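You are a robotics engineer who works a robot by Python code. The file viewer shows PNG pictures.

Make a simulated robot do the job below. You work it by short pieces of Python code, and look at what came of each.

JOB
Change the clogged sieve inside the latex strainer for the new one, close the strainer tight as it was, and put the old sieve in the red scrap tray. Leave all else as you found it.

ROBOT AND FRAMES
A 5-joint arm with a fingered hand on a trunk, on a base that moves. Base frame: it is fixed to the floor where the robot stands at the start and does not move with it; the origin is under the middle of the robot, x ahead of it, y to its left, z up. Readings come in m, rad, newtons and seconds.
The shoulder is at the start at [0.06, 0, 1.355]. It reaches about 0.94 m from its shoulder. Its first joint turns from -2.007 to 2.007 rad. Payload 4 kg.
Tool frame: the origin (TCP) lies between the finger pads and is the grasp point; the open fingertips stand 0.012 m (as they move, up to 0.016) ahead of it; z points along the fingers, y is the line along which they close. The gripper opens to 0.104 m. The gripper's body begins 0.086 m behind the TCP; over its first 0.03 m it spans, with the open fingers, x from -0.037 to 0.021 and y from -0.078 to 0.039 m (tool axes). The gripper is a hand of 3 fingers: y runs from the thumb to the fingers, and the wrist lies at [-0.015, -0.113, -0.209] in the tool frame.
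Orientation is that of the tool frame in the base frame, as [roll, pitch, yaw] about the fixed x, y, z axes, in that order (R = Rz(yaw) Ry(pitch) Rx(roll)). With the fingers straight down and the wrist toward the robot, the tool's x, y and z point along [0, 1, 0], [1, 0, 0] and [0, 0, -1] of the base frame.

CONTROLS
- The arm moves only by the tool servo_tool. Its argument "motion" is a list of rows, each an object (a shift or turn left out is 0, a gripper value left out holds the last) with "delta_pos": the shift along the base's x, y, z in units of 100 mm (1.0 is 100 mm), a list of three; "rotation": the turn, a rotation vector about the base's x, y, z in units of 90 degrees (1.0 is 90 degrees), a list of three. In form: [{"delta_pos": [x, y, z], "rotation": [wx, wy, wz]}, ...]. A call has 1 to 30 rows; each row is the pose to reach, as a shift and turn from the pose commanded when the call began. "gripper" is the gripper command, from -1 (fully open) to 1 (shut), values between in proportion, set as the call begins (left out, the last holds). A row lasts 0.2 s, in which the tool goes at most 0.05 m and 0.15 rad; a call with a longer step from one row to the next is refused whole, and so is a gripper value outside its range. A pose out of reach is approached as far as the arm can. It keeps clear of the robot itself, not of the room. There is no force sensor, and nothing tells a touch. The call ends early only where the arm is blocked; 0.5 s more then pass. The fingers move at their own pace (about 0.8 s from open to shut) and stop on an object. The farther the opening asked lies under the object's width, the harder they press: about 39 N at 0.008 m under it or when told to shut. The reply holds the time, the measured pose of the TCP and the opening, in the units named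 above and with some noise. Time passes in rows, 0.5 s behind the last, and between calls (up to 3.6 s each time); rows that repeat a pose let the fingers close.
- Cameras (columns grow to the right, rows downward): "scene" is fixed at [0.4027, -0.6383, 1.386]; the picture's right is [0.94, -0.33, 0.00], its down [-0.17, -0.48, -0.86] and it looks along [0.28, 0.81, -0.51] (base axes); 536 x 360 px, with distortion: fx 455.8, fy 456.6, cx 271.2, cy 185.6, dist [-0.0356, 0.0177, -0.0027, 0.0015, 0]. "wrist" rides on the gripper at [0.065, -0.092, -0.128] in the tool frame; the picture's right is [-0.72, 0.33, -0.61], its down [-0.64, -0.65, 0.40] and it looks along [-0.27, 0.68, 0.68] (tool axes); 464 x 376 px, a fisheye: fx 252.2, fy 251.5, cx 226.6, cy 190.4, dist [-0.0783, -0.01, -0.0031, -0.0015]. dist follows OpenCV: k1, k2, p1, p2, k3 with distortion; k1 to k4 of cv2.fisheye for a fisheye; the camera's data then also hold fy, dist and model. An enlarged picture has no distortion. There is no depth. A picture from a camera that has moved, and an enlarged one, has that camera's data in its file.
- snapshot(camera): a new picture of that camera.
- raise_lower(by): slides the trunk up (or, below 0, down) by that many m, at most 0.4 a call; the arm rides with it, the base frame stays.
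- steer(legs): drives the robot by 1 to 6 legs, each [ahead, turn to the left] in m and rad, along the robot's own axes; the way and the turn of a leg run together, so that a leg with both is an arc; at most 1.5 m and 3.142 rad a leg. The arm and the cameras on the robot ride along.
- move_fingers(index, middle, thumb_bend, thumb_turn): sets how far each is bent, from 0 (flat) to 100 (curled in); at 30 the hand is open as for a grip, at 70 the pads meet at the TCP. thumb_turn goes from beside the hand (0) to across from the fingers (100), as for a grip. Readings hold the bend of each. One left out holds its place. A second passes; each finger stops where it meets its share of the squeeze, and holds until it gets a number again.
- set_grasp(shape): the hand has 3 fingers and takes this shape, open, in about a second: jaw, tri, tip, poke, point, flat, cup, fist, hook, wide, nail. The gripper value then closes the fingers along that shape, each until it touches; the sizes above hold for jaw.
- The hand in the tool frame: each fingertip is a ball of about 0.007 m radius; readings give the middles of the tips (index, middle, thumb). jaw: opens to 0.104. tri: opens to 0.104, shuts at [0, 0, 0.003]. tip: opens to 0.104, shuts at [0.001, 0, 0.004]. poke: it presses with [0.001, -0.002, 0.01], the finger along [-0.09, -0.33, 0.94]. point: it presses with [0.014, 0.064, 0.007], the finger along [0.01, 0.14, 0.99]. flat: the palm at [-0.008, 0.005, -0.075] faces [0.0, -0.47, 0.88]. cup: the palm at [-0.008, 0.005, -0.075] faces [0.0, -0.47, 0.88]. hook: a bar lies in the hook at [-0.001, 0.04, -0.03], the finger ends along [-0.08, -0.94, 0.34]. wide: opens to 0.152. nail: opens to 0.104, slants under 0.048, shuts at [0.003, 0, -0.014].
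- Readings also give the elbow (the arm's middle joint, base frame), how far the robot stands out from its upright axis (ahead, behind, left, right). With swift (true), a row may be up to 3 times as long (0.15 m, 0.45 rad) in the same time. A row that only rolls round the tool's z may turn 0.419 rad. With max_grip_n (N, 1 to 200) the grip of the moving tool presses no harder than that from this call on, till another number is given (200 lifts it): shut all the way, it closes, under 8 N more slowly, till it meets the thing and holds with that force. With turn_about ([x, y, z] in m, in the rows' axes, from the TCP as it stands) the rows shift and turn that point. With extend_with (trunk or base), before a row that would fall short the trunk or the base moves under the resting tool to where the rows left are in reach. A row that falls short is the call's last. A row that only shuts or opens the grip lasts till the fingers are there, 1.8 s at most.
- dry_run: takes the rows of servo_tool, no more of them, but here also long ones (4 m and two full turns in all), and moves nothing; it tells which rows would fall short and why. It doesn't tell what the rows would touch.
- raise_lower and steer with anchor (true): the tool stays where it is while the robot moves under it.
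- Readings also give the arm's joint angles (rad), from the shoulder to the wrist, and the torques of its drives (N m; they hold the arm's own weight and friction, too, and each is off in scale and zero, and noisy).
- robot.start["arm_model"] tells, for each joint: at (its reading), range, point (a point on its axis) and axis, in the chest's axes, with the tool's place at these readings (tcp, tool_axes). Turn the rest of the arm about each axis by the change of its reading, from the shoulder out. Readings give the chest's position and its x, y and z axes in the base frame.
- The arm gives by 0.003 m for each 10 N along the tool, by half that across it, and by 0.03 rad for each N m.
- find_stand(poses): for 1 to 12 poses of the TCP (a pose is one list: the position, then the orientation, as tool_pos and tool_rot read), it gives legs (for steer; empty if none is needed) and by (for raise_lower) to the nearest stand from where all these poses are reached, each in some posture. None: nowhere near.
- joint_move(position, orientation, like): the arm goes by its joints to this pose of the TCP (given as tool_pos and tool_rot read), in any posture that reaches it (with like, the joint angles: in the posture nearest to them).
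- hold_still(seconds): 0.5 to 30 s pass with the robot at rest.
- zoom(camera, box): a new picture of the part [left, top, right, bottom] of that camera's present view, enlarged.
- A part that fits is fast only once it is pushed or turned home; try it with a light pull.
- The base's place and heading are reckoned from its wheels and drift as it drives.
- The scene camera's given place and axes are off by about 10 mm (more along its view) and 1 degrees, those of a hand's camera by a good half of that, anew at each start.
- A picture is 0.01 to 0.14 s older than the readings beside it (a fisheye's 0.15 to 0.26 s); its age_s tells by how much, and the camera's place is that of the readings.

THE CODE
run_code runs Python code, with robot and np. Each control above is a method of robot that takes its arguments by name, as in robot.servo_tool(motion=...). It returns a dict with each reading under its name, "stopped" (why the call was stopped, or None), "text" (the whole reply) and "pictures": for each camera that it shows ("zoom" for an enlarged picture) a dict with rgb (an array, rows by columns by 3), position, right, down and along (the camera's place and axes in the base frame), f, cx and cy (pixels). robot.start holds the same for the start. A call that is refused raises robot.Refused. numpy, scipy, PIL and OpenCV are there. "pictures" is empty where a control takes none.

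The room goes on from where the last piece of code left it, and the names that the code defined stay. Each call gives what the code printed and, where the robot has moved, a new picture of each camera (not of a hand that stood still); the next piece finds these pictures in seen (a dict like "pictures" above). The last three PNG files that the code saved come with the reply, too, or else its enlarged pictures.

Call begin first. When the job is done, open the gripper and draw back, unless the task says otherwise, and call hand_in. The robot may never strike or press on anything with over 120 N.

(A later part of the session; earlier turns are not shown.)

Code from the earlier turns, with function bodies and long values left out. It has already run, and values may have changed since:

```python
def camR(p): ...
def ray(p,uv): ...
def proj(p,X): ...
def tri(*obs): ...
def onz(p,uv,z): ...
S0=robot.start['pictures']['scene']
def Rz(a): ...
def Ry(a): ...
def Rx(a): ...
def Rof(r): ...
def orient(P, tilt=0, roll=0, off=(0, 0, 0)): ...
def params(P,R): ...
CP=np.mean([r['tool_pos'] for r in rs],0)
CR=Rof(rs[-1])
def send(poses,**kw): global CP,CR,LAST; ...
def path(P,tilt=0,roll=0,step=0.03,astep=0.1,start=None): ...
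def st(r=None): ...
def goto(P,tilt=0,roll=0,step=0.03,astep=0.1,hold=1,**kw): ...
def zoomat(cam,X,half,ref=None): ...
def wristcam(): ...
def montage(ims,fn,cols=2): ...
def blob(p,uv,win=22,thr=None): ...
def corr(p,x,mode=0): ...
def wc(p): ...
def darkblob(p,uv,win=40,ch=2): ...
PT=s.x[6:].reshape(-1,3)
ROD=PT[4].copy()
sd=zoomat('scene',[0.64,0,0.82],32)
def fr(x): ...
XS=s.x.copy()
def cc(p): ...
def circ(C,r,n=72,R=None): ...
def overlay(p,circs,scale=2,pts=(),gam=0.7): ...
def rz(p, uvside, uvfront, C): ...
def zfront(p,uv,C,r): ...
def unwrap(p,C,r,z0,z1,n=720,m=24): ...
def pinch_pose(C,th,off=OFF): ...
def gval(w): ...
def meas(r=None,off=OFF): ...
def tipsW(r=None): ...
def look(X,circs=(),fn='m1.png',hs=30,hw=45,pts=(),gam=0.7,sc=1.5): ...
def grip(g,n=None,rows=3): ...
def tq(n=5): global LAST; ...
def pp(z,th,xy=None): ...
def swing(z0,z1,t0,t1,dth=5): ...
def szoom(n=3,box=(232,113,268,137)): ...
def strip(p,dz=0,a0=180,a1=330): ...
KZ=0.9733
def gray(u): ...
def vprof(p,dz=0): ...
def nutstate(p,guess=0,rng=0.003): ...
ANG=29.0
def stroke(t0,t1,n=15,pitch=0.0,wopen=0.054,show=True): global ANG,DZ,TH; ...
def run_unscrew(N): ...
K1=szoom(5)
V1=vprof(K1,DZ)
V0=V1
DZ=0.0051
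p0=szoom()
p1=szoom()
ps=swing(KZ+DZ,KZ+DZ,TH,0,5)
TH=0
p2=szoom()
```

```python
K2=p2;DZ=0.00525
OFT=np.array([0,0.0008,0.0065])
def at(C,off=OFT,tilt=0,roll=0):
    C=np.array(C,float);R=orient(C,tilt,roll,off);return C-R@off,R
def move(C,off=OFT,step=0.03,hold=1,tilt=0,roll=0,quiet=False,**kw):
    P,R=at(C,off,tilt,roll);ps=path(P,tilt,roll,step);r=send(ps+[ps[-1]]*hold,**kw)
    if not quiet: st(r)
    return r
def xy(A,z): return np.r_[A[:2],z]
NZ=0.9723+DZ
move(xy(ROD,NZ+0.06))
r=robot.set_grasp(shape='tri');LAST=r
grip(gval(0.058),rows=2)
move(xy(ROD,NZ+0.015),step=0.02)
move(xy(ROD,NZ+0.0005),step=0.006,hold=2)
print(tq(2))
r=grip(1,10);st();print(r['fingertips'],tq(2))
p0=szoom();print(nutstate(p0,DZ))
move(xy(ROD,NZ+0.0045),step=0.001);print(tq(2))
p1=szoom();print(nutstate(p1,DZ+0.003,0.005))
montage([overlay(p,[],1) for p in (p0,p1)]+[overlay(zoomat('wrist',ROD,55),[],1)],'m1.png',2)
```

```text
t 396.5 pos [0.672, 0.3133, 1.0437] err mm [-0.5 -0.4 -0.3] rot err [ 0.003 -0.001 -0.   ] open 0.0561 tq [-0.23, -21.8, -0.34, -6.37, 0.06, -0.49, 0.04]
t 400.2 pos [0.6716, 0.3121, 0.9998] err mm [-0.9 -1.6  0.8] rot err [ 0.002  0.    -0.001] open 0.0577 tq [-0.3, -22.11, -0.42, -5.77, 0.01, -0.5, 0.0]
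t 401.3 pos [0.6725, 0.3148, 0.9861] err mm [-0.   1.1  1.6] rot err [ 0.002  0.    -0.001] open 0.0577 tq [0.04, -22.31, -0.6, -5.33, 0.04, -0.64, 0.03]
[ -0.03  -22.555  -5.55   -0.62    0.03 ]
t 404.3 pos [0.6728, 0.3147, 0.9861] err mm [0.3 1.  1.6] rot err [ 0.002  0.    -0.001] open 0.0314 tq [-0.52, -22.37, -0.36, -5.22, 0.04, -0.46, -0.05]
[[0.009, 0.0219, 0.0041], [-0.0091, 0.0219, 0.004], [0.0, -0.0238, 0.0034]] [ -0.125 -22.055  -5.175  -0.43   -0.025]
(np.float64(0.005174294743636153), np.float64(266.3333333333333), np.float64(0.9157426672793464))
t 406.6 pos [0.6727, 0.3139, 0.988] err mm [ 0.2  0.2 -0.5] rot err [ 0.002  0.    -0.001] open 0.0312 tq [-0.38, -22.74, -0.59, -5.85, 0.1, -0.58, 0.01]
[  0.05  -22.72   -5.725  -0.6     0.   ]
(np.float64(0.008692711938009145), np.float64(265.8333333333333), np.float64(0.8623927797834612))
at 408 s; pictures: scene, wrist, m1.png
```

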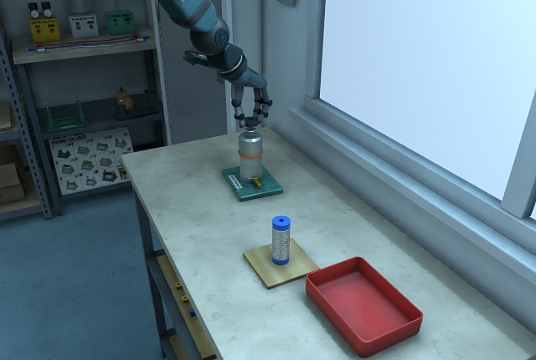

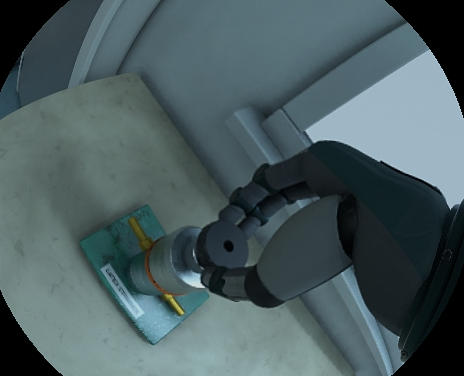

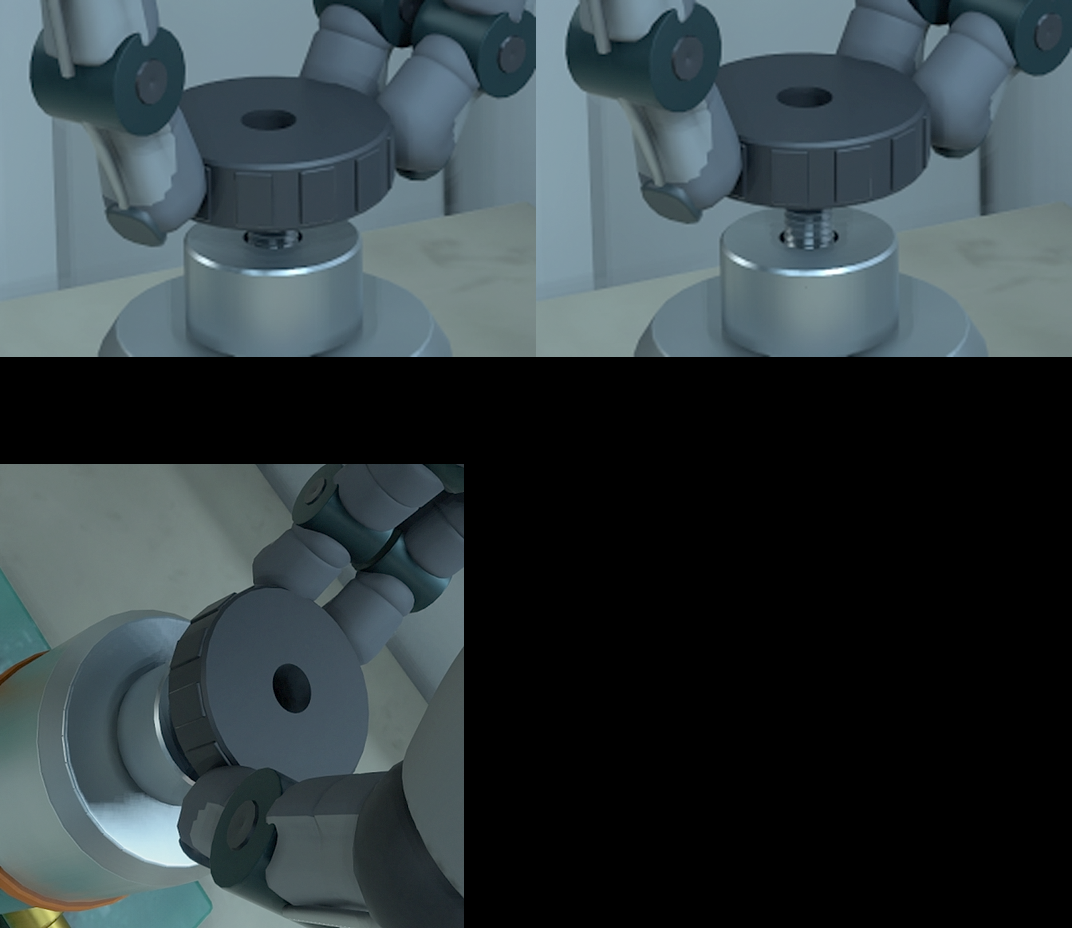

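```python
def wzoom(box=(175,195,275,295),n=1):
    ps=[robot.zoom(camera='wrist',box=list(box))['pictures']['zoom'] for i in range(n)]
    p=dict(ps[0]);p['rgb']=np.mean([q['rgb'] for q in ps],0).round().astype(np.uint8);p['cam']='wrist';p['P']=np.array(LAST['tool_pos']);p['R']=Rof(LAST);p['CP']=CP.copy();p['CR']=CR.copy();return p
NUTREF=[]
for dz in (0.008,0.012,0.016,0.022):
    move(xy(ROD,NZ+dz),step=0.002)
    NUTREF.append((dz,szoom(2,(226,106,274,138)),wzoom()))
move(xy(ROD,NZ+0.05),step=0.01)
BARE=szoom(5,(226,110,274,142))
NUTSPOT=np.array([0.56,0.17])
move(xy(NUTSPOT,NZ+0.05),step=0.025)
move(xy(NUTSPOT,0.86),step=0.025)
pa=zoomat('scene',xy(NUTSPOT,0.845),30)
montage([overlay(n[1],[],1) for n in NUTREF]+[overlay(BARE,[],1),overlay(pa,[],1)],'m1.png',3)
print([onz(cc(sd),(745-536,707-357),z) for z in (0.812,0.814,0.816)],PT[8])
```

```text
t 408.3 pos [0.6716, 0.314, 0.9922] err mm [-0.9  0.3  0.1] rot err [ 0.002  0.    -0.001] open 0.0312 tq [-0.08, -22.47, -0.46, -5.24, 0.08, -0.52, -0.03]
t 409.2 pos [0.6727, 0.3139, 0.9968] err mm [0.2 0.2 0.8] rot err [ 0.001 -0.001 -0.002] open 0.0309 tq [-0.21, -21.88, -0.19, -5.66, -0.02, -0.55, 0.02]
t 410.1 pos [0.6734, 0.3142, 1.0012] err mm [0.9 0.5 1.1] rot err [ 0.002  0.001 -0.002] open 0.0305 tq [-0.13, -22.75, -0.21, -5.72, 0.06, -0.6, 0.0]
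t 411.4 pos [0.6736, 0.3146, 1.0068] err mm [1.1 0.9 0.7] rot err [ 0.002  0.001 -0.002] open 0.0305 tq [-0.11, -22.51, -0.57, -6.23, 0.1, -0.6, 0.0]
t 412.6 pos [0.6741, 0.3132, 1.0366] err mm [ 1.6 -0.5  2.6] rot err [ 0.002  0.001 -0.002] open 0.0305 tq [-0.57, -21.95, -0.16, -6.21, 0.04, -0.59, -0.01]
t 414.9 pos [0.5594, 0.1699, 1.0344] err mm [0.2 0.1 0.4] rot err [ 0.003 -0.002 -0.005] open 0.0305 tq [0.33, -17.02, -0.34, -3.87, 0.01, -0.53, -0.06]
t 416.9 pos [0.5581, 0.1689, 0.8673] err mm [-1.1 -0.9  0.8] rot err [ 0.003 -0.002 -0.005] open 0.0306 tq [0.2, -19.66, 0.05, -1.49, 0.04, -0.74, 0.01]
[array([ 0.5949, -0.0595,  0.812 ]), array([ 0.5942, -0.0615,  0.814 ]), array([ 0.5935, -0.0636,  0.816 ])] [ 0.5945 -0.0623  0.8222]
at 417 s; pictures: scene, wrist, m1.png
```

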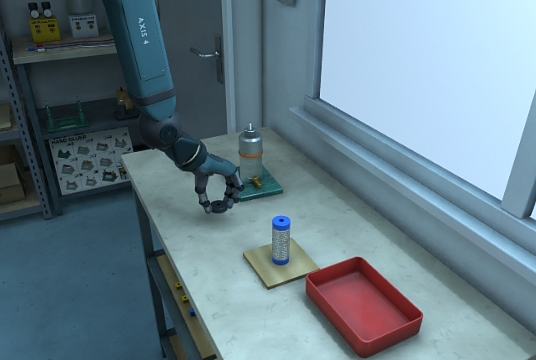

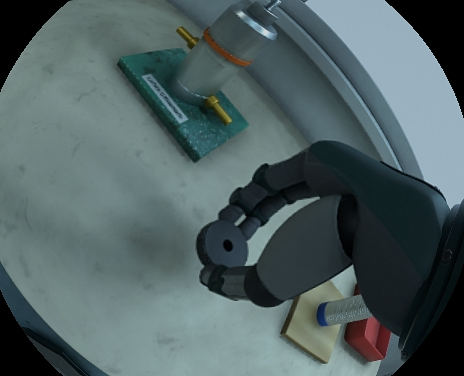

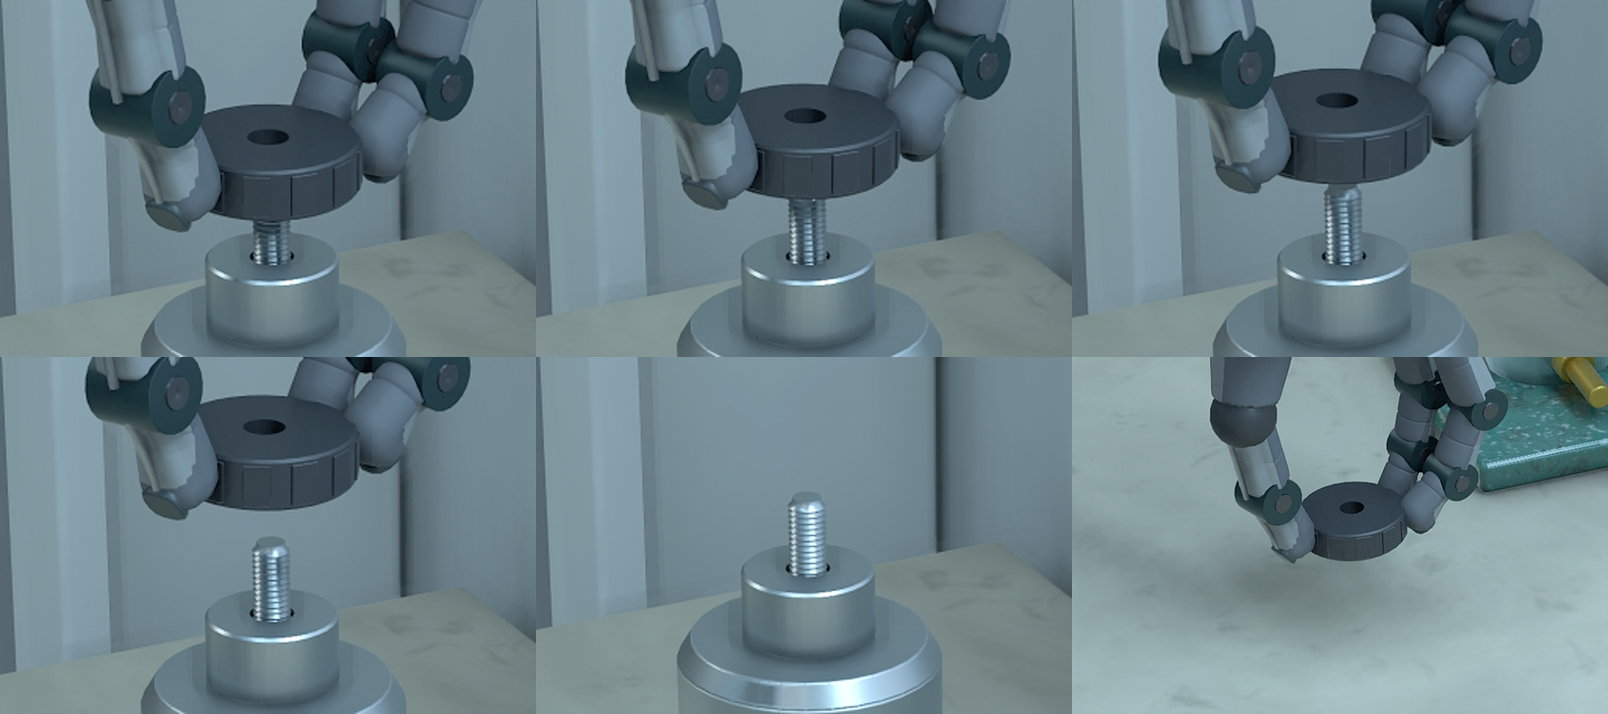

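```python
move(xy(NUTSPOT,0.834),step=0.008)
def fixbox(X,half):
    u,v=proj(corr(S0,XS,0),X)[0];return (int(u-1.5*half),int(v-half),int(u+1.5*half),int(v+half))
bx=fixbox(xy(NUTSPOT,0.828),16);ims=[]
for z in (0.831,0.829,0.827,0.8255,0.824):
    move(xy(NUTSPOT,z),step=0.002,quiet=True);T=tq(3);print(z,meas(off=OFT).round(4),T);ims.append(overlay(szoom(1,bx),[(xy(NUTSPOT,z+0.0049),0.0195)],1))
    if T[1]>-18.0: break
montage(ims,'m1.png',3)
```

```text
t 418.0 pos [0.5603, 0.1703, 0.8413] err mm [1.1 0.5 0.8] rot err [ 0.003 -0.002 -0.005] open 0.0314 tq [0.38, -20.49, -0.51, -1.74, 0.04, -0.72, 0.0]
0.831 [0.5596 0.1711 0.8326] [  0.05   -19.77    -2.1567  -0.6     -0.0167]
0.829 [0.5601 0.1704 0.8303] [ -0.1667 -19.61    -1.9367  -0.6033   0.0067]
0.827 [0.5608 0.1706 0.8276] [  0.21   -19.4533  -1.8467  -0.6167   0.0233]
0.8255 [0.5608 0.1706 0.8271] [ -0.4467 -18.5433  -1.2933  -0.35    -0.0267]
0.824 [0.5613 0.1701 0.8287] [  0.0767 -16.64    -1.1133  -0.0133  -0.0433]
at 429 s; pictures: scene, wrist, m1.png
```

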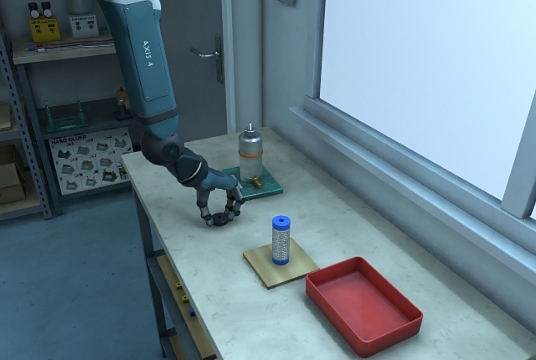

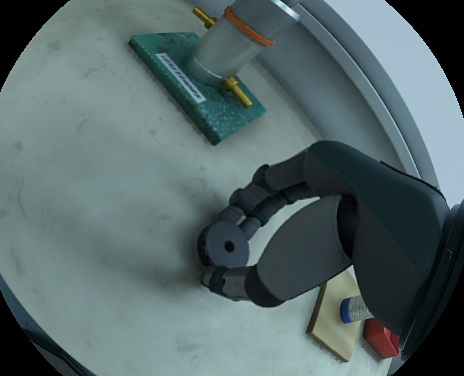

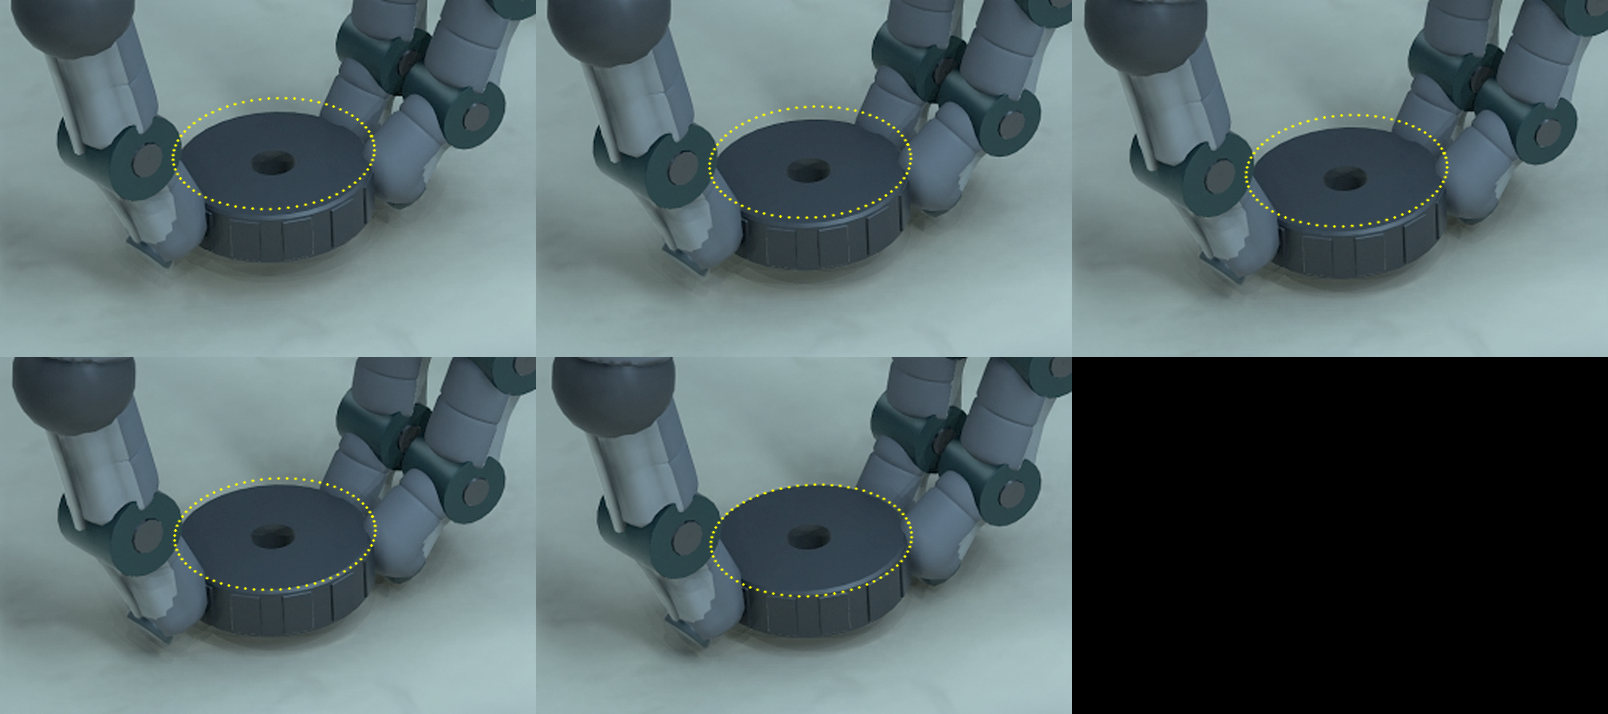

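```python
move(xy(NUTSPOT,0.8262),step=0.002)
grip(gval(0.056),rows=3)
move(xy(NUTSPOT,0.86),step=0.01)
NUTIMG=szoom(2,bx)
move(xy(NUTSPOT,1.03),step=0.035,gripper=gval(0.078))
move(xy(ROD,1.03),step=0.03)
move(xy(ROD,0.96),step=0.015)
CZ=0.934
move(xy(ROD,CZ),step=0.008,hold=2)
COV0=szoom(3,(214,120,286,168))
a,b=look(xy(ROD,0.94),[(ROD,0.003)],hs=36,hw=70)
montage([NUTIMG],'m2.png',1)
```

```text
t 430.1 pos [0.5606, 0.1694, 0.8343] err mm [ 1.4 -0.4  1.6] rot err [ 0.005 -0.001 -0.005] open 0.03 tq [-0.04, -18.5, -0.12, -1.37, 0.0, -0.49, 0.04]
t 433.0 pos [0.559, 0.1705, 0.8676] err mm [-0.2  0.7  1.1] rot err [ 0.002 -0.002 -0.004] open 0.0549 tq [-0.41, -19.85, -0.22, -2.28, -0.01, -0.55, -0.06]
t 434.5 pos [0.5585, 0.171, 1.0374] err mm [-0.7  1.2  0.9] rot err [ 0.005 -0.001 -0.001] open 0.0776 tq [-0.1, -16.65, -0.27, -3.87, 0.09, -0.48, 0.02]
t 436.5 pos [0.6729, 0.3163, 1.038] err mm [0.4 2.6 1.5] rot err [ 0.     0.004 -0.002] open 0.0776 tq [-0.15, -22.24, 0.06, -5.44, 0.09, -0.64, -0.02]
t 438.0 pos [0.673, 0.3139, 0.9674] err mm [0.5 0.2 0.9] rot err [ 0.     0.004 -0.002] open 0.0776 tq [-0.26, -21.82, -0.36, -5.82, 0.0, -0.71, 0.01]
t 439.4 pos [0.6721, 0.3147, 0.9413] err mm [-0.4  1.   0.8] rot err [ 0.     0.004 -0.002] open 0.0776 tq [0.03, -22.79, -0.39, -5.3, 0.06, -0.63, 0.0]
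at 439 s; pictures: scene, wrist, m1.png, m2.png
```

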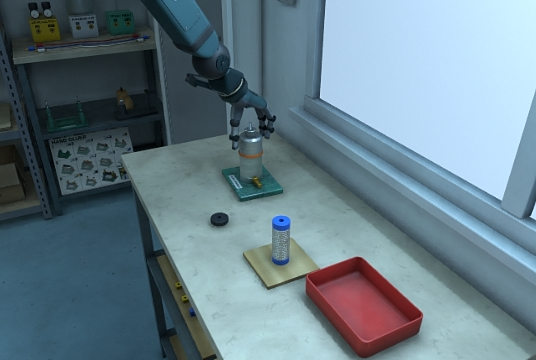

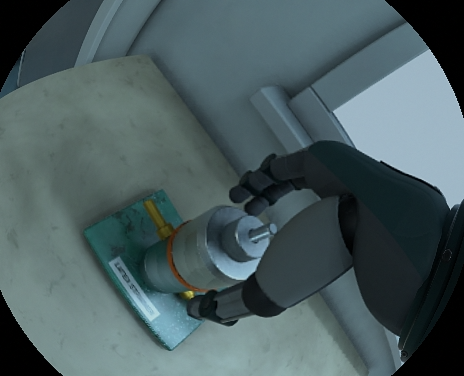

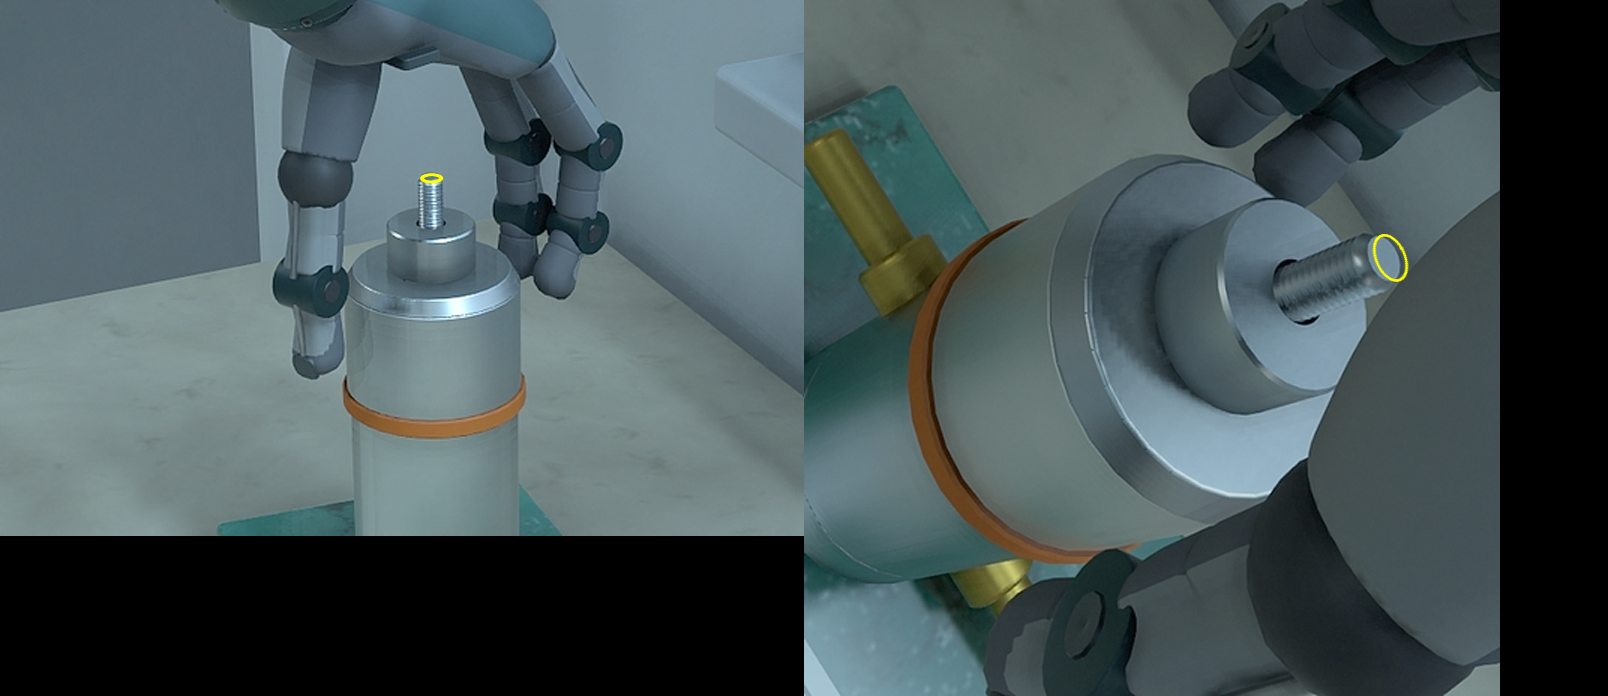

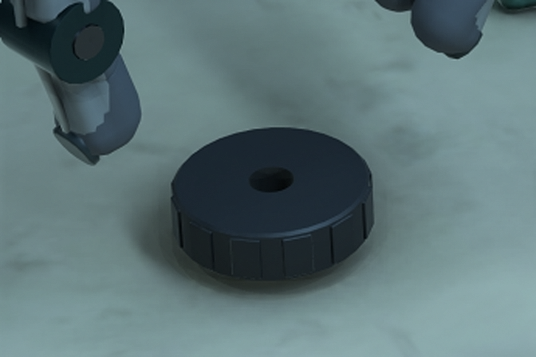

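```python
print(tq(2))
r=grip(1,18);st();print(r['fingertips'],tq(2))
CB=(208,108,292,164)
COVREF=[(0,szoom(2,CB),wzoom((140,180,280,320)))]
for dz in (0.004,0.012,0.025):
    move(xy(ROD,CZ+dz),step=0.002);print(tq(2))
    COVREF.append((dz,szoom(2,CB),wzoom((140,180,280,320))))
montage([overlay(n[1],[],1) for n in COVREF]+[overlay(n[2],[],1) for n in COVREF[::3]],'m1.png',3)
```

```text
[  0.07  -23.085  -5.52   -0.61    0.01 ]
t 442.6 pos [0.6721, 0.3151, 0.9413] err mm [-0.4  1.4  0.8] rot err [ 0.001  0.002 -0.002] open 0.0463 tq [0.16, -22.52, -0.23, -5.73, 0.04, -0.35, -0.13]
[[0.009, 0.03, 0.0032], [-0.0091, 0.0301, 0.0046], [-0.0001, -0.0323, 0.0032]] [  0.455 -22.9    -5.135  -0.495  -0.075]
t 444.5 pos [0.6722, 0.315, 0.9446] err mm [-0.3  1.3  0.1] rot err [ 0.     0.004 -0.002] open 0.0461 tq [-0.44, -23.64, -0.76, -6.09, 0.05, -0.77, 0.02]
[  0.025 -23.805  -6.025  -0.72    0.02 ]
t 446.8 pos [0.6723, 0.3148, 0.952] err mm [-0.2  1.1 -0.5] rot err [ 0.     0.004 -0.002] open 0.0457 tq [0.26, -23.8, -0.11, -6.47, -0.01, -0.72, 0.04]
[ -0.255 -24.155  -5.9    -0.76    0.015]
t 449.6 pos [0.6729, 0.3138, 0.9664] err mm [0.4 0.1 0.9] rot err [ 0.     0.004 -0.002] open 0.0457 tq [-0.13, -23.41, -0.35, -5.75, -0.01, -0.61, 0.04]
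[ -0.28  -23.6    -6.14   -0.68    0.035]
at 451 s; pictures: scene, wrist, m1.png
```

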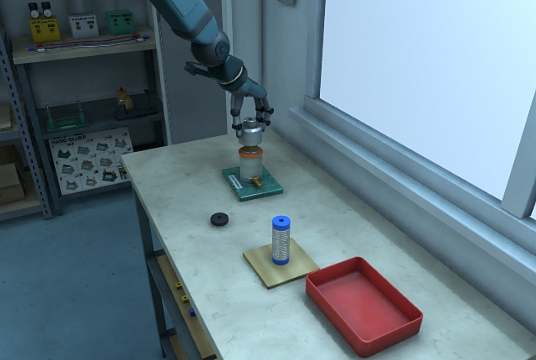

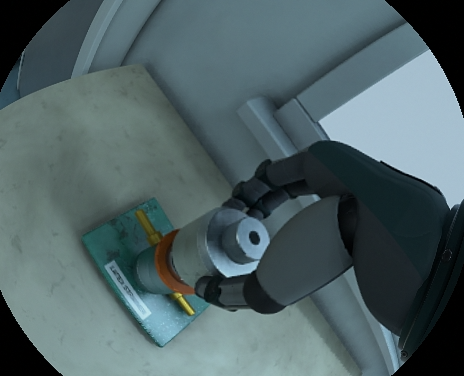

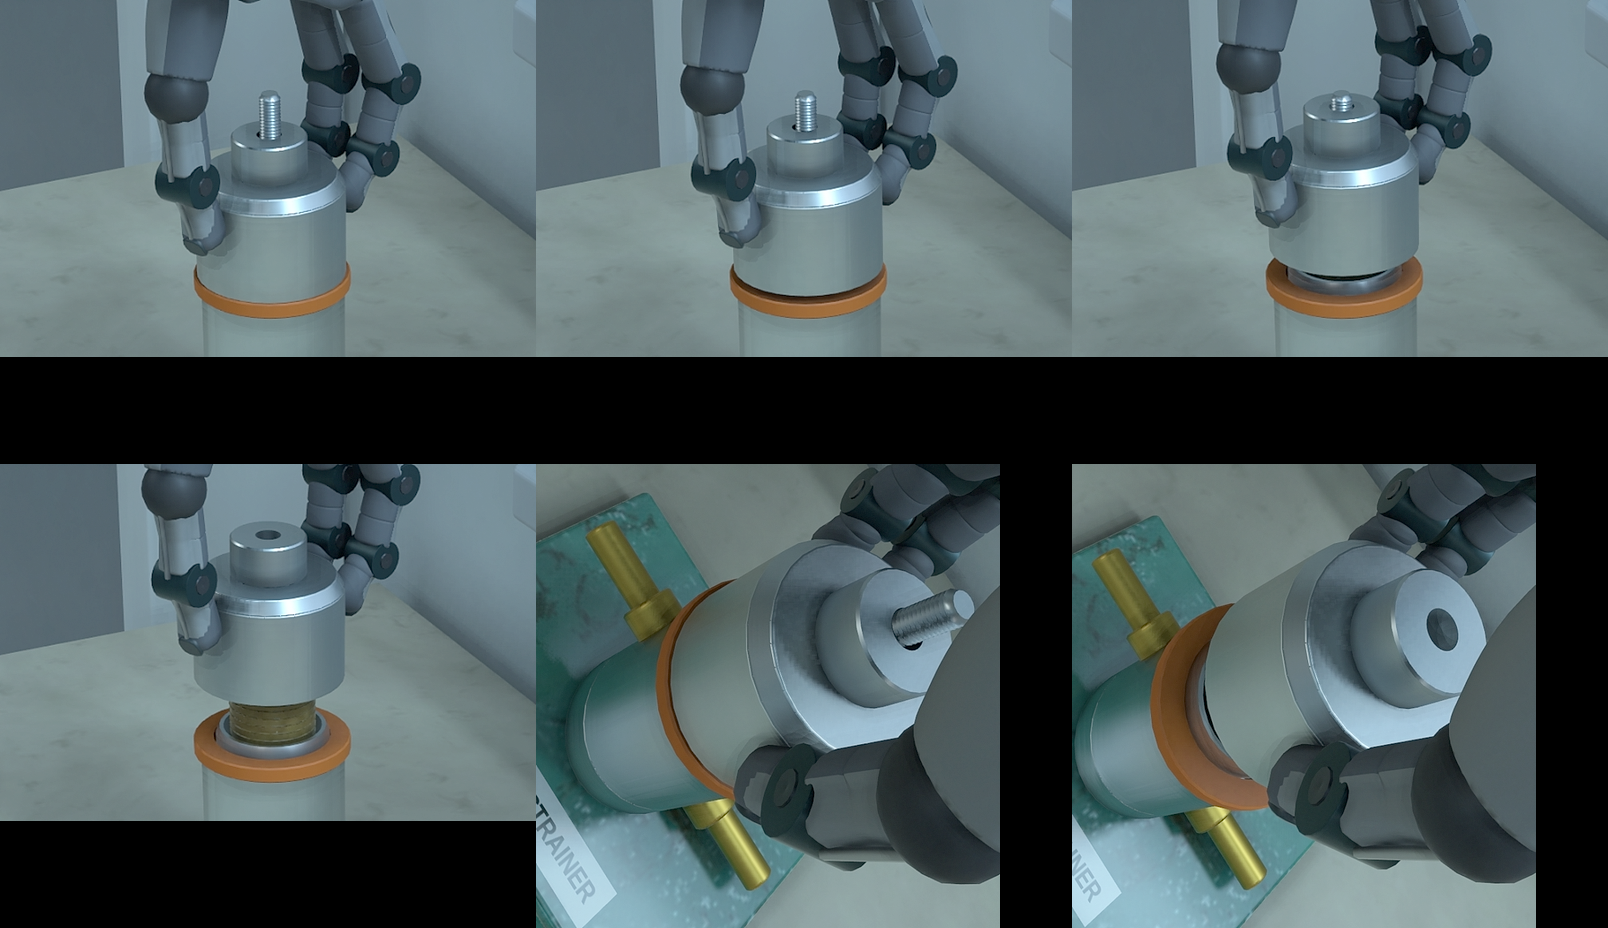

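```python
for dz in (0.04,0.06,0.075,0.095):
    move(xy(ROD,CZ+dz),step=0.004)
    COVREF.append((dz,szoom(2,(202,92,298,156)),wzoom((140,180,280,320))))
COVSPOT=np.array([0.70,0.155])
move(xy(COVSPOT,CZ+0.095),step=0.02)
OLD0=szoom(3,(214,116,286,164))
move(xy(COVSPOT,0.86),step=0.02)
montage([overlay(n[1],[],1) for n in COVREF[-4:]]+[overlay(OLD0,[],1),overlay(COVREF[-1][2],[],1)],'m1.png',3)
```

```text
t 451.7 pos [0.6716, 0.3152, 0.9822] err mm [-0.9  1.5  1.7] rot err [ 0.001  0.002 -0.002] open 0.0448 tq [-0.13, -22.92, -0.06, -6.39, 0.08, -0.68, 0.01]
t 453.0 pos [0.6731, 0.3152, 1.0006] err mm [0.6 1.5 0.1] rot err [ 0.001  0.002 -0.002] open 0.0448 tq [-0.06, -23.42, -0.76, -6.09, 0.0, -0.75, -0.02]
t 454.1 pos [0.6733, 0.3141, 1.0159] err mm [0.8 0.4 0.4] rot err [ 0.001  0.002 -0.002] open 0.0447 tq [0.03, -23.29, -0.26, -6.39, 0.0, -0.75, -0.04]
t 455.6 pos [0.6726, 0.3146, 1.0372] err mm [0.1 0.9 1.7] rot err [ 0.001  0.002 -0.002] open 0.0447 tq [-0.64, -22.84, -0.37, -6.67, -0.05, -0.67, 0.03]
t 458.1 pos [0.6986, 0.1543, 1.0359] err mm [-0.6 -0.5  0.4] rot err [ 0.002  0.001 -0.003] open 0.0447 tq [-0.17, -22.26, -0.5, -6.26, 0.06, -0.83, -0.04]
t 460.3 pos [0.6985, 0.1553, 0.8672] err mm [-0.7  0.5  0.7] rot err [ 0.001  0.003 -0.003] open 0.0447 tq [0.18, -23.18, -0.19, -5.72, 0.07, -0.8, 0.01]
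at 460 s; pictures: scene, wrist, m1.png
```

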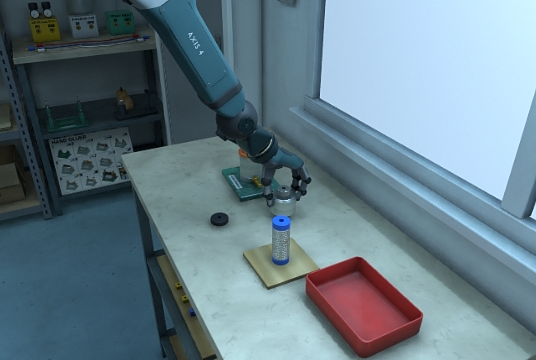

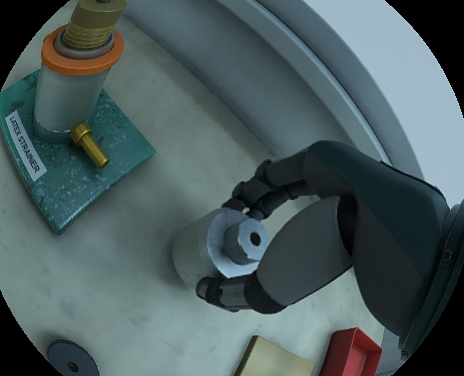

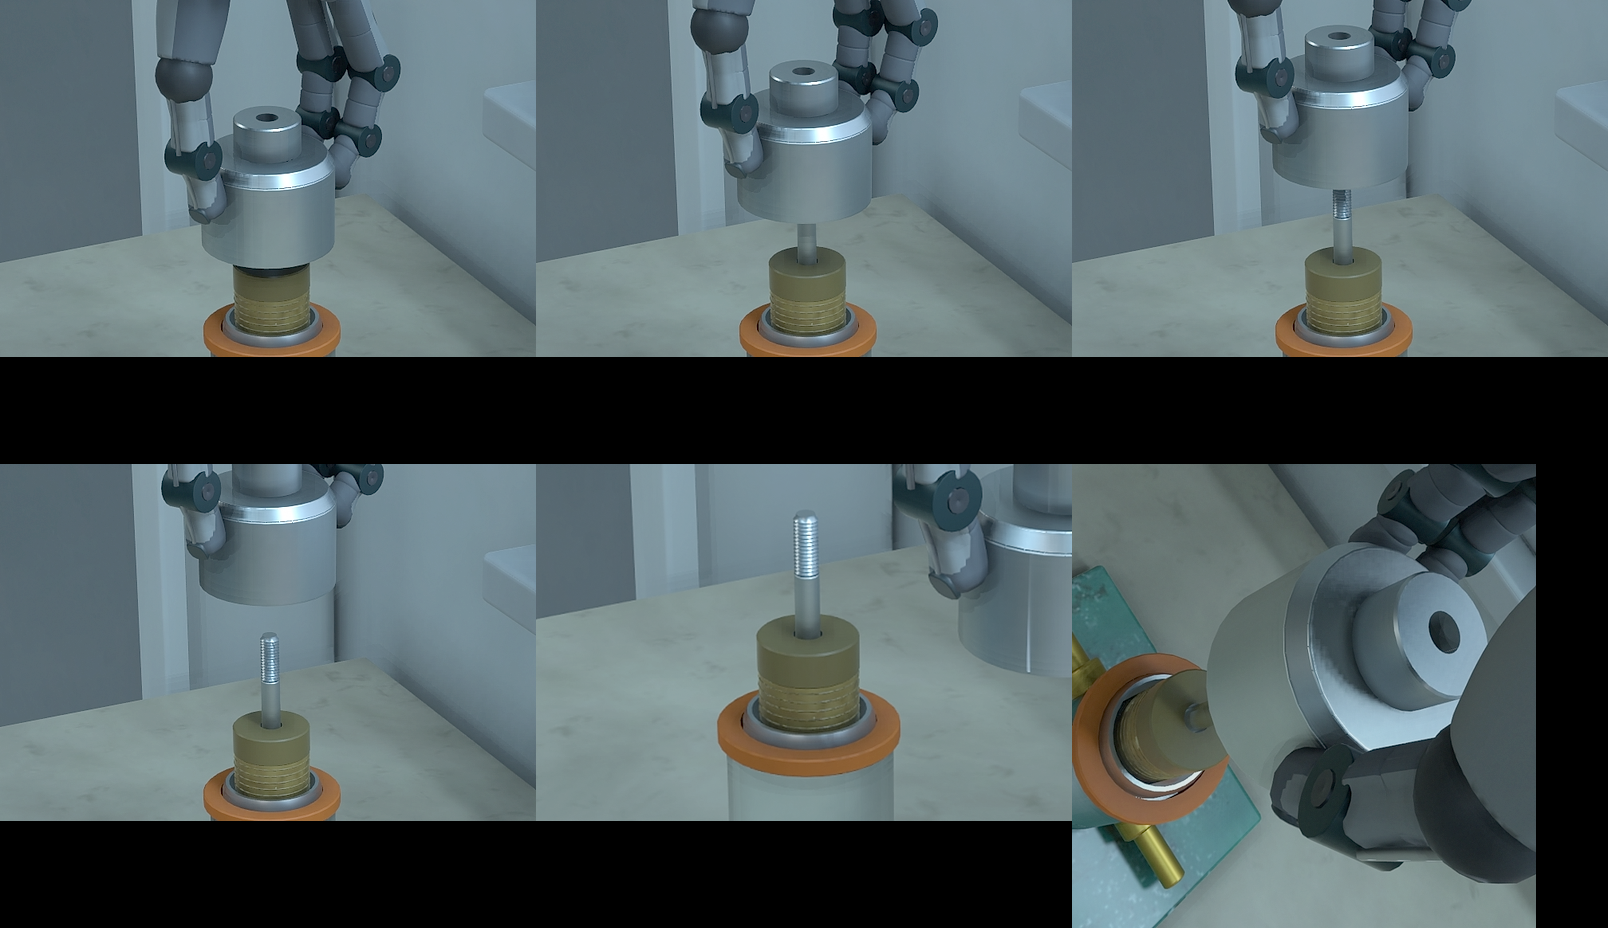

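```python
def touchdown(XY,zs,thr=1.5,off=OFT):
    move(xy(XY,zs[0]),off=off,step=0.006,quiet=True);T0=tq(3);print(zs[0],T0)
    for z in zs[1:]:
        move(xy(XY,z),off=off,step=0.002,quiet=True);T=tq(2);print(round(z,4),meas(off=off).round(4),T)
        if T[1]-T0[1]>thr: return z
    return None
zt=touchdown(COVSPOT,np.arange(0.847,0.836,-0.0015));print(zt)
cbx=fixbox(xy(COVSPOT,0.845),28)
montage([overlay(szoom(1,cbx),[],1),overlay(wzoom((140,180,280,320)),[],1)],'m1.png',2)
```

```text
0.847 [ -0.21   -23.5133  -5.4233  -0.83    -0.01  ]
0.8455 [0.7003 0.1551 0.8465] [ -0.12  -23.425  -5.105  -0.75    0.03 ]
0.844 [0.7016 0.1557 0.8453] [ -0.095 -23.29   -5.03   -0.79    0.03 ]
0.8425 [0.7021 0.1539 0.8447] [  0.225 -22.7    -4.875  -0.62    0.005]
0.841 [0.7022 0.154  0.8445] [ -0.115 -20.665  -3.88   -0.285  -0.02 ]
0.8410000000000002
at 469 s; pictures: scene, wrist, m1.png
```

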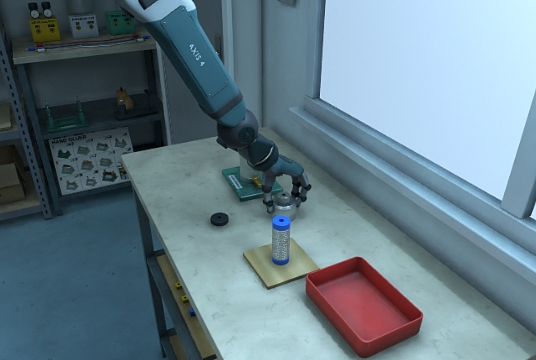

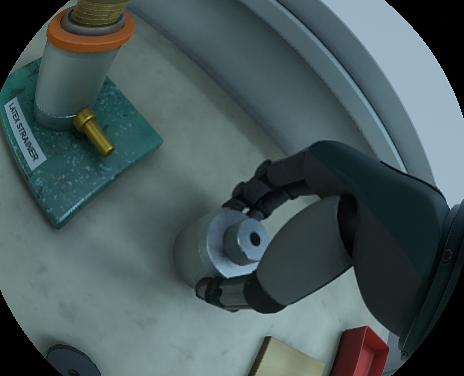

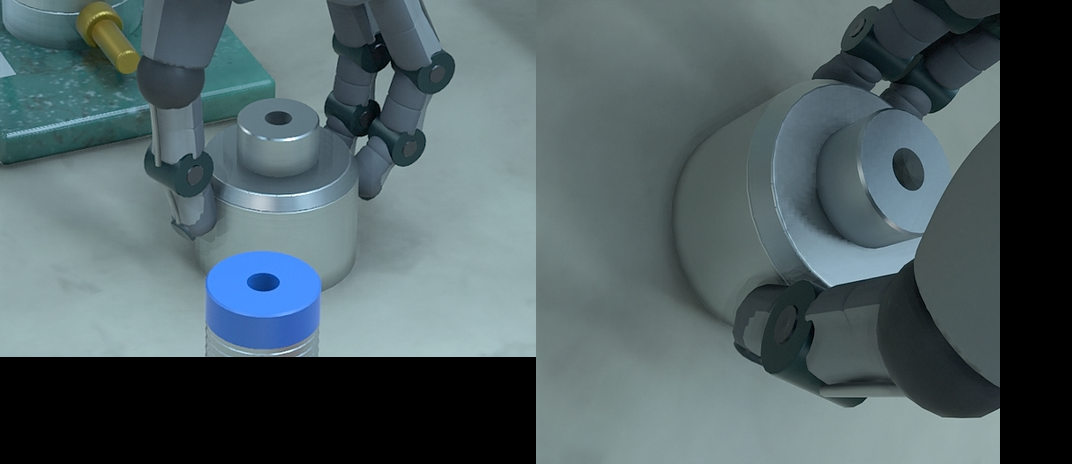

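```python
move(xy(COVSPOT,0.842),step=0.002)
grip(gval(0.078),rows=3)
move(xy(COVSPOT,0.90),step=0.012)
COVIMG=szoom(2,cbx)
move(xy(COVSPOT,1.03),step=0.03,gripper=gval(0.056))
print('old top',zfront(OLD0,(808-536,657-464),ROD,0.0163),'cap bottom',zfront(OLD0,(808-536,689-464),ROD,0.0163))
move(xy(ROD,1.03),step=0.03,hold=3)
W_OLD=zoomat('wrist',xy(ROD,0.93),42)
OT=zfront(OLD0,(808-536,657-464),ROD,0.0163)
montage([overlay(W_OLD,[(xy(ROD,OT),0.0163),(ROD,0.003)],1.5),overlay(OLD0,[(xy(ROD,OT),0.0163),(ROD,0.003)],1.5)],'m2.png',2)
move(xy(ROD,0.96),step=0.015)
SZ=OT-0.007
move(xy(ROD,SZ),step=0.008,hold=2)
a,b=look(xy(ROD,0.94),[(ROD,0.003)],hs=36,hw=70)
```

```text
t 469.4 pos [0.7014, 0.1538, 0.851] err mm [ 2.2 -1.   2.5] rot err [ 0.002  0.001 -0.003] open 0.0447 tq [0.1, -20.91, -0.3, -3.81, -0.02, -0.26, -0.04]
t 472.7 pos [0.6987, 0.1551, 0.9075] err mm [-0.5  0.3  1. ] rot err [ 0.002  0.001 -0.003] open 0.0775 tq [-0.39, -22.43, -0.24, -4.93, 0.13, -0.58, 0.0]
t 474.3 pos [0.6992, 0.1555, 1.0381] err mm [-0.   0.7  1.6] rot err [ 0.002  0.001 -0.003] open 0.0541 tq [-0.23, -20.88, -0.53, -5.65, 0.04, -0.56, -0.03]
old top 0.93769652407892 cap bottom 0.9265809906005973
t 476.3 pos [0.6733, 0.3139, 1.0367] err mm [0.8 0.2 0.2] rot err [ 0.    -0.001  0.002] open 0.0556 tq [0.1, -21.55, -0.36, -5.41, 0.06, -0.7, -0.04]
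t 477.8 pos [0.6738, 0.3134, 0.9668] err mm [ 1.3 -0.3  0.3] rot err [ 0.    -0.001 -0.   ] open 0.0556 tq [0.1, -23.15, -0.44, -5.2, 0.12, -0.63, 0.0]
t 479.0 pos [0.6726, 0.3142, 0.9374] err mm [0.1 0.5 0.2] rot err [ 0.    -0.001  0.002] open 0.0556 tq [-0.17, -22.61, 0.1, -5.83, 0.03, -0.66, -0.02]
at 479 s; pictures: scene, wrist, m2.png, m1.png
```

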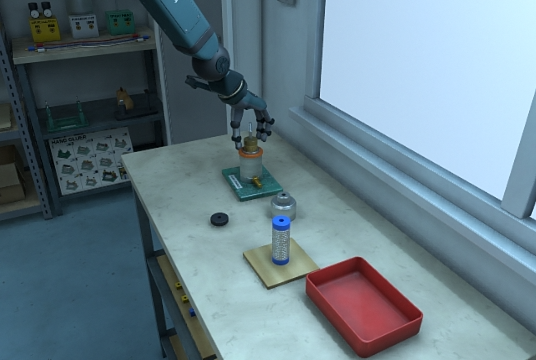

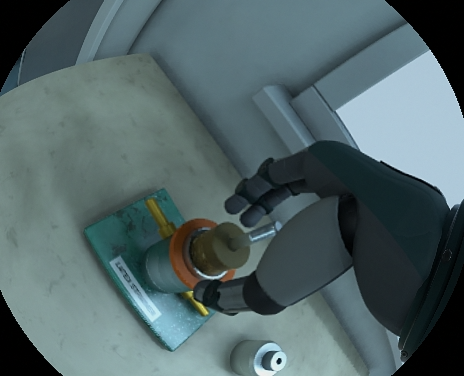

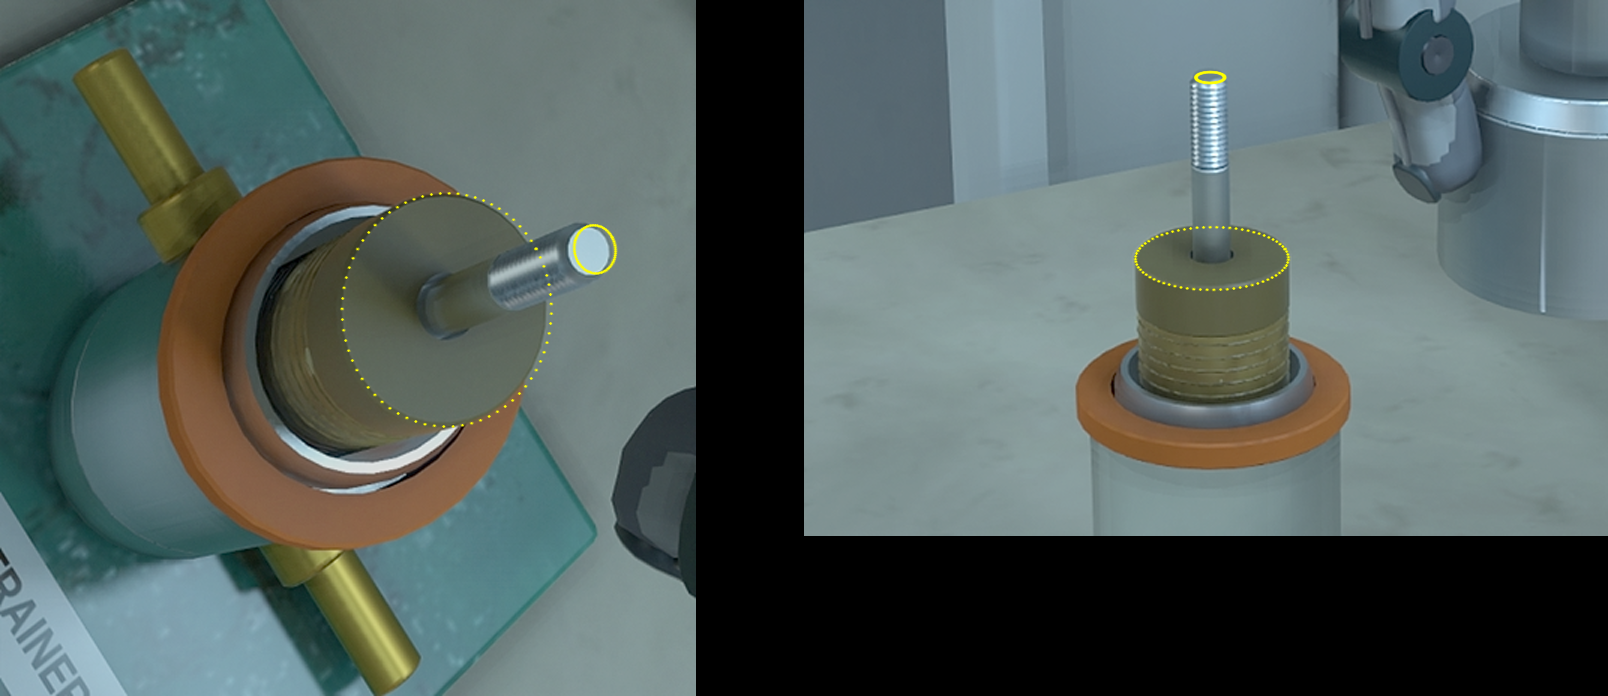

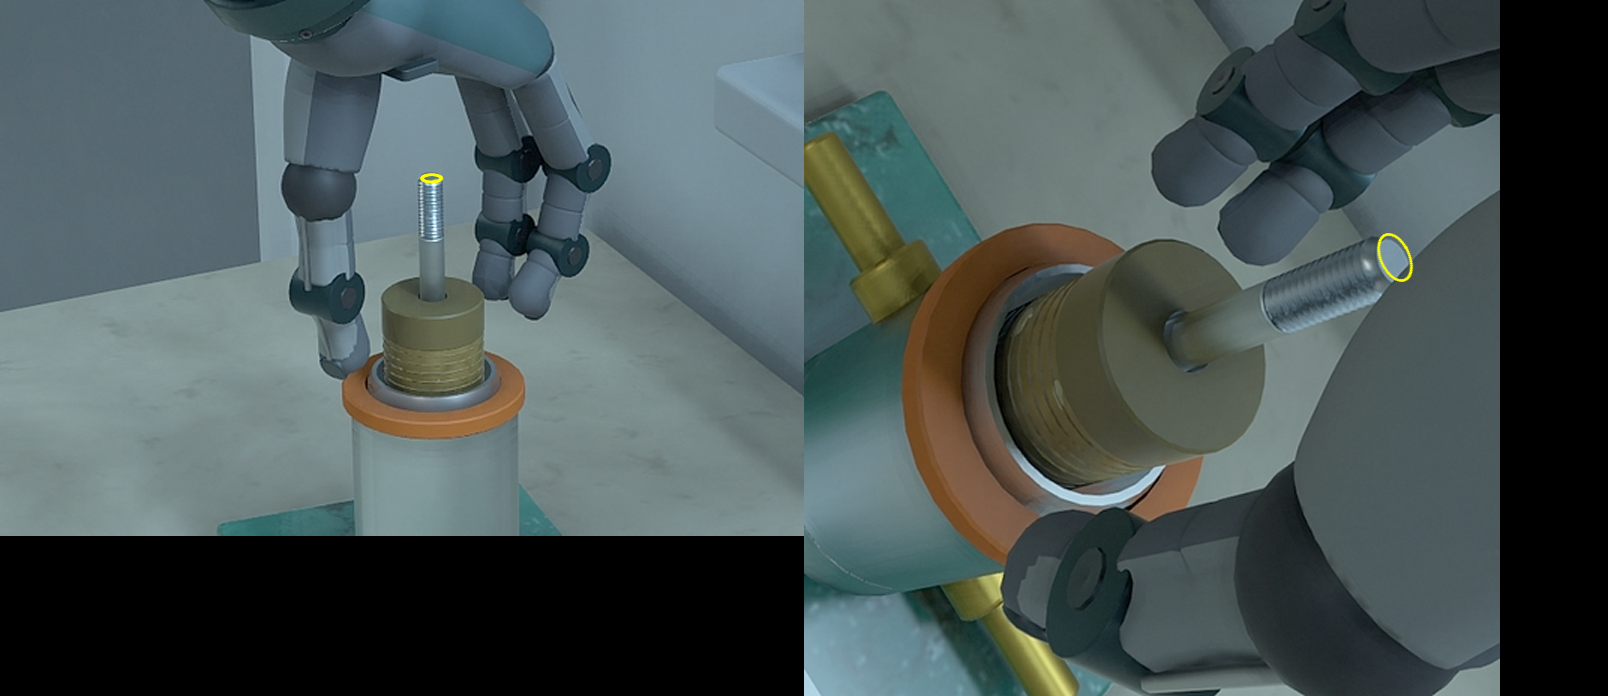

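```python
print(tq(2))
r=grip(1,15);st();print(r['fingertips'],tq(2))
WB=(140,180,280,320);SB=(202,92,298,156)
OLDREF=[(0,szoom(2,CB),wzoom(WB))]
for dz in (0.004,0.015,0.04):
    move(xy(ROD,SZ+dz),step=0.003);print(tq(2))
    OLDREF.append((dz,szoom(2,CB),wzoom(WB)))
montage([overlay(n[1],[],1) for n in OLDREF]+[overlay(n[2],[],1) for n in OLDREF[::3]],'m1.png',3)
```

```text
[  0.035 -22.695  -5.445  -0.58    0.03 ]
t 482.2 pos [0.673, 0.3138, 0.9371] err mm [ 0.5  0.1 -0.1] rot err [ 0.    -0.001 -0.   ] open 0.0254 tq [-0.15, -23.44, -0.18, -5.54, 0.04, -0.61, 0.01]
[[0.0103, 0.0176, 0.004], [-0.009, 0.0173, 0.0025], [0.0, -0.0202, 0.0019]] [ -0.37  -22.68   -5.375  -0.555   0.   ]
t 483.9 pos [0.674, 0.3145, 0.9419] err mm [1.5 0.8 0.7] rot err [ 0.    -0.001  0.002] open 0.0242 tq [-0.26, -23.14, -0.23, -5.09, 0.03, -0.58, -0.05]
[  0.065 -23.1    -6.105  -0.605   0.015]
t 486.0 pos [0.6737, 0.3141, 0.9533] err mm [1.2 0.4 1.1] rot err [ 0.    -0.001 -0.   ] open 0.0241 tq [-0.02, -22.98, 0.51, -6.06, 0.07, -0.5, -0.03]
[ -0.16  -23.075  -5.55   -0.605   0.005]
t 489.3 pos [0.674, 0.3143, 0.9775] err mm [1.5 0.6 0.3] rot err [ 0.001 -0.002  0.002] open 0.0224 tq [-0.84, -22.86, -0.5, -4.46, 0.03, -0.4, 0.11]
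[ -0.91  -22.79   -5.055  -0.29    0.03 ]
at 490 s; pictures: scene, wrist, m1.png
```

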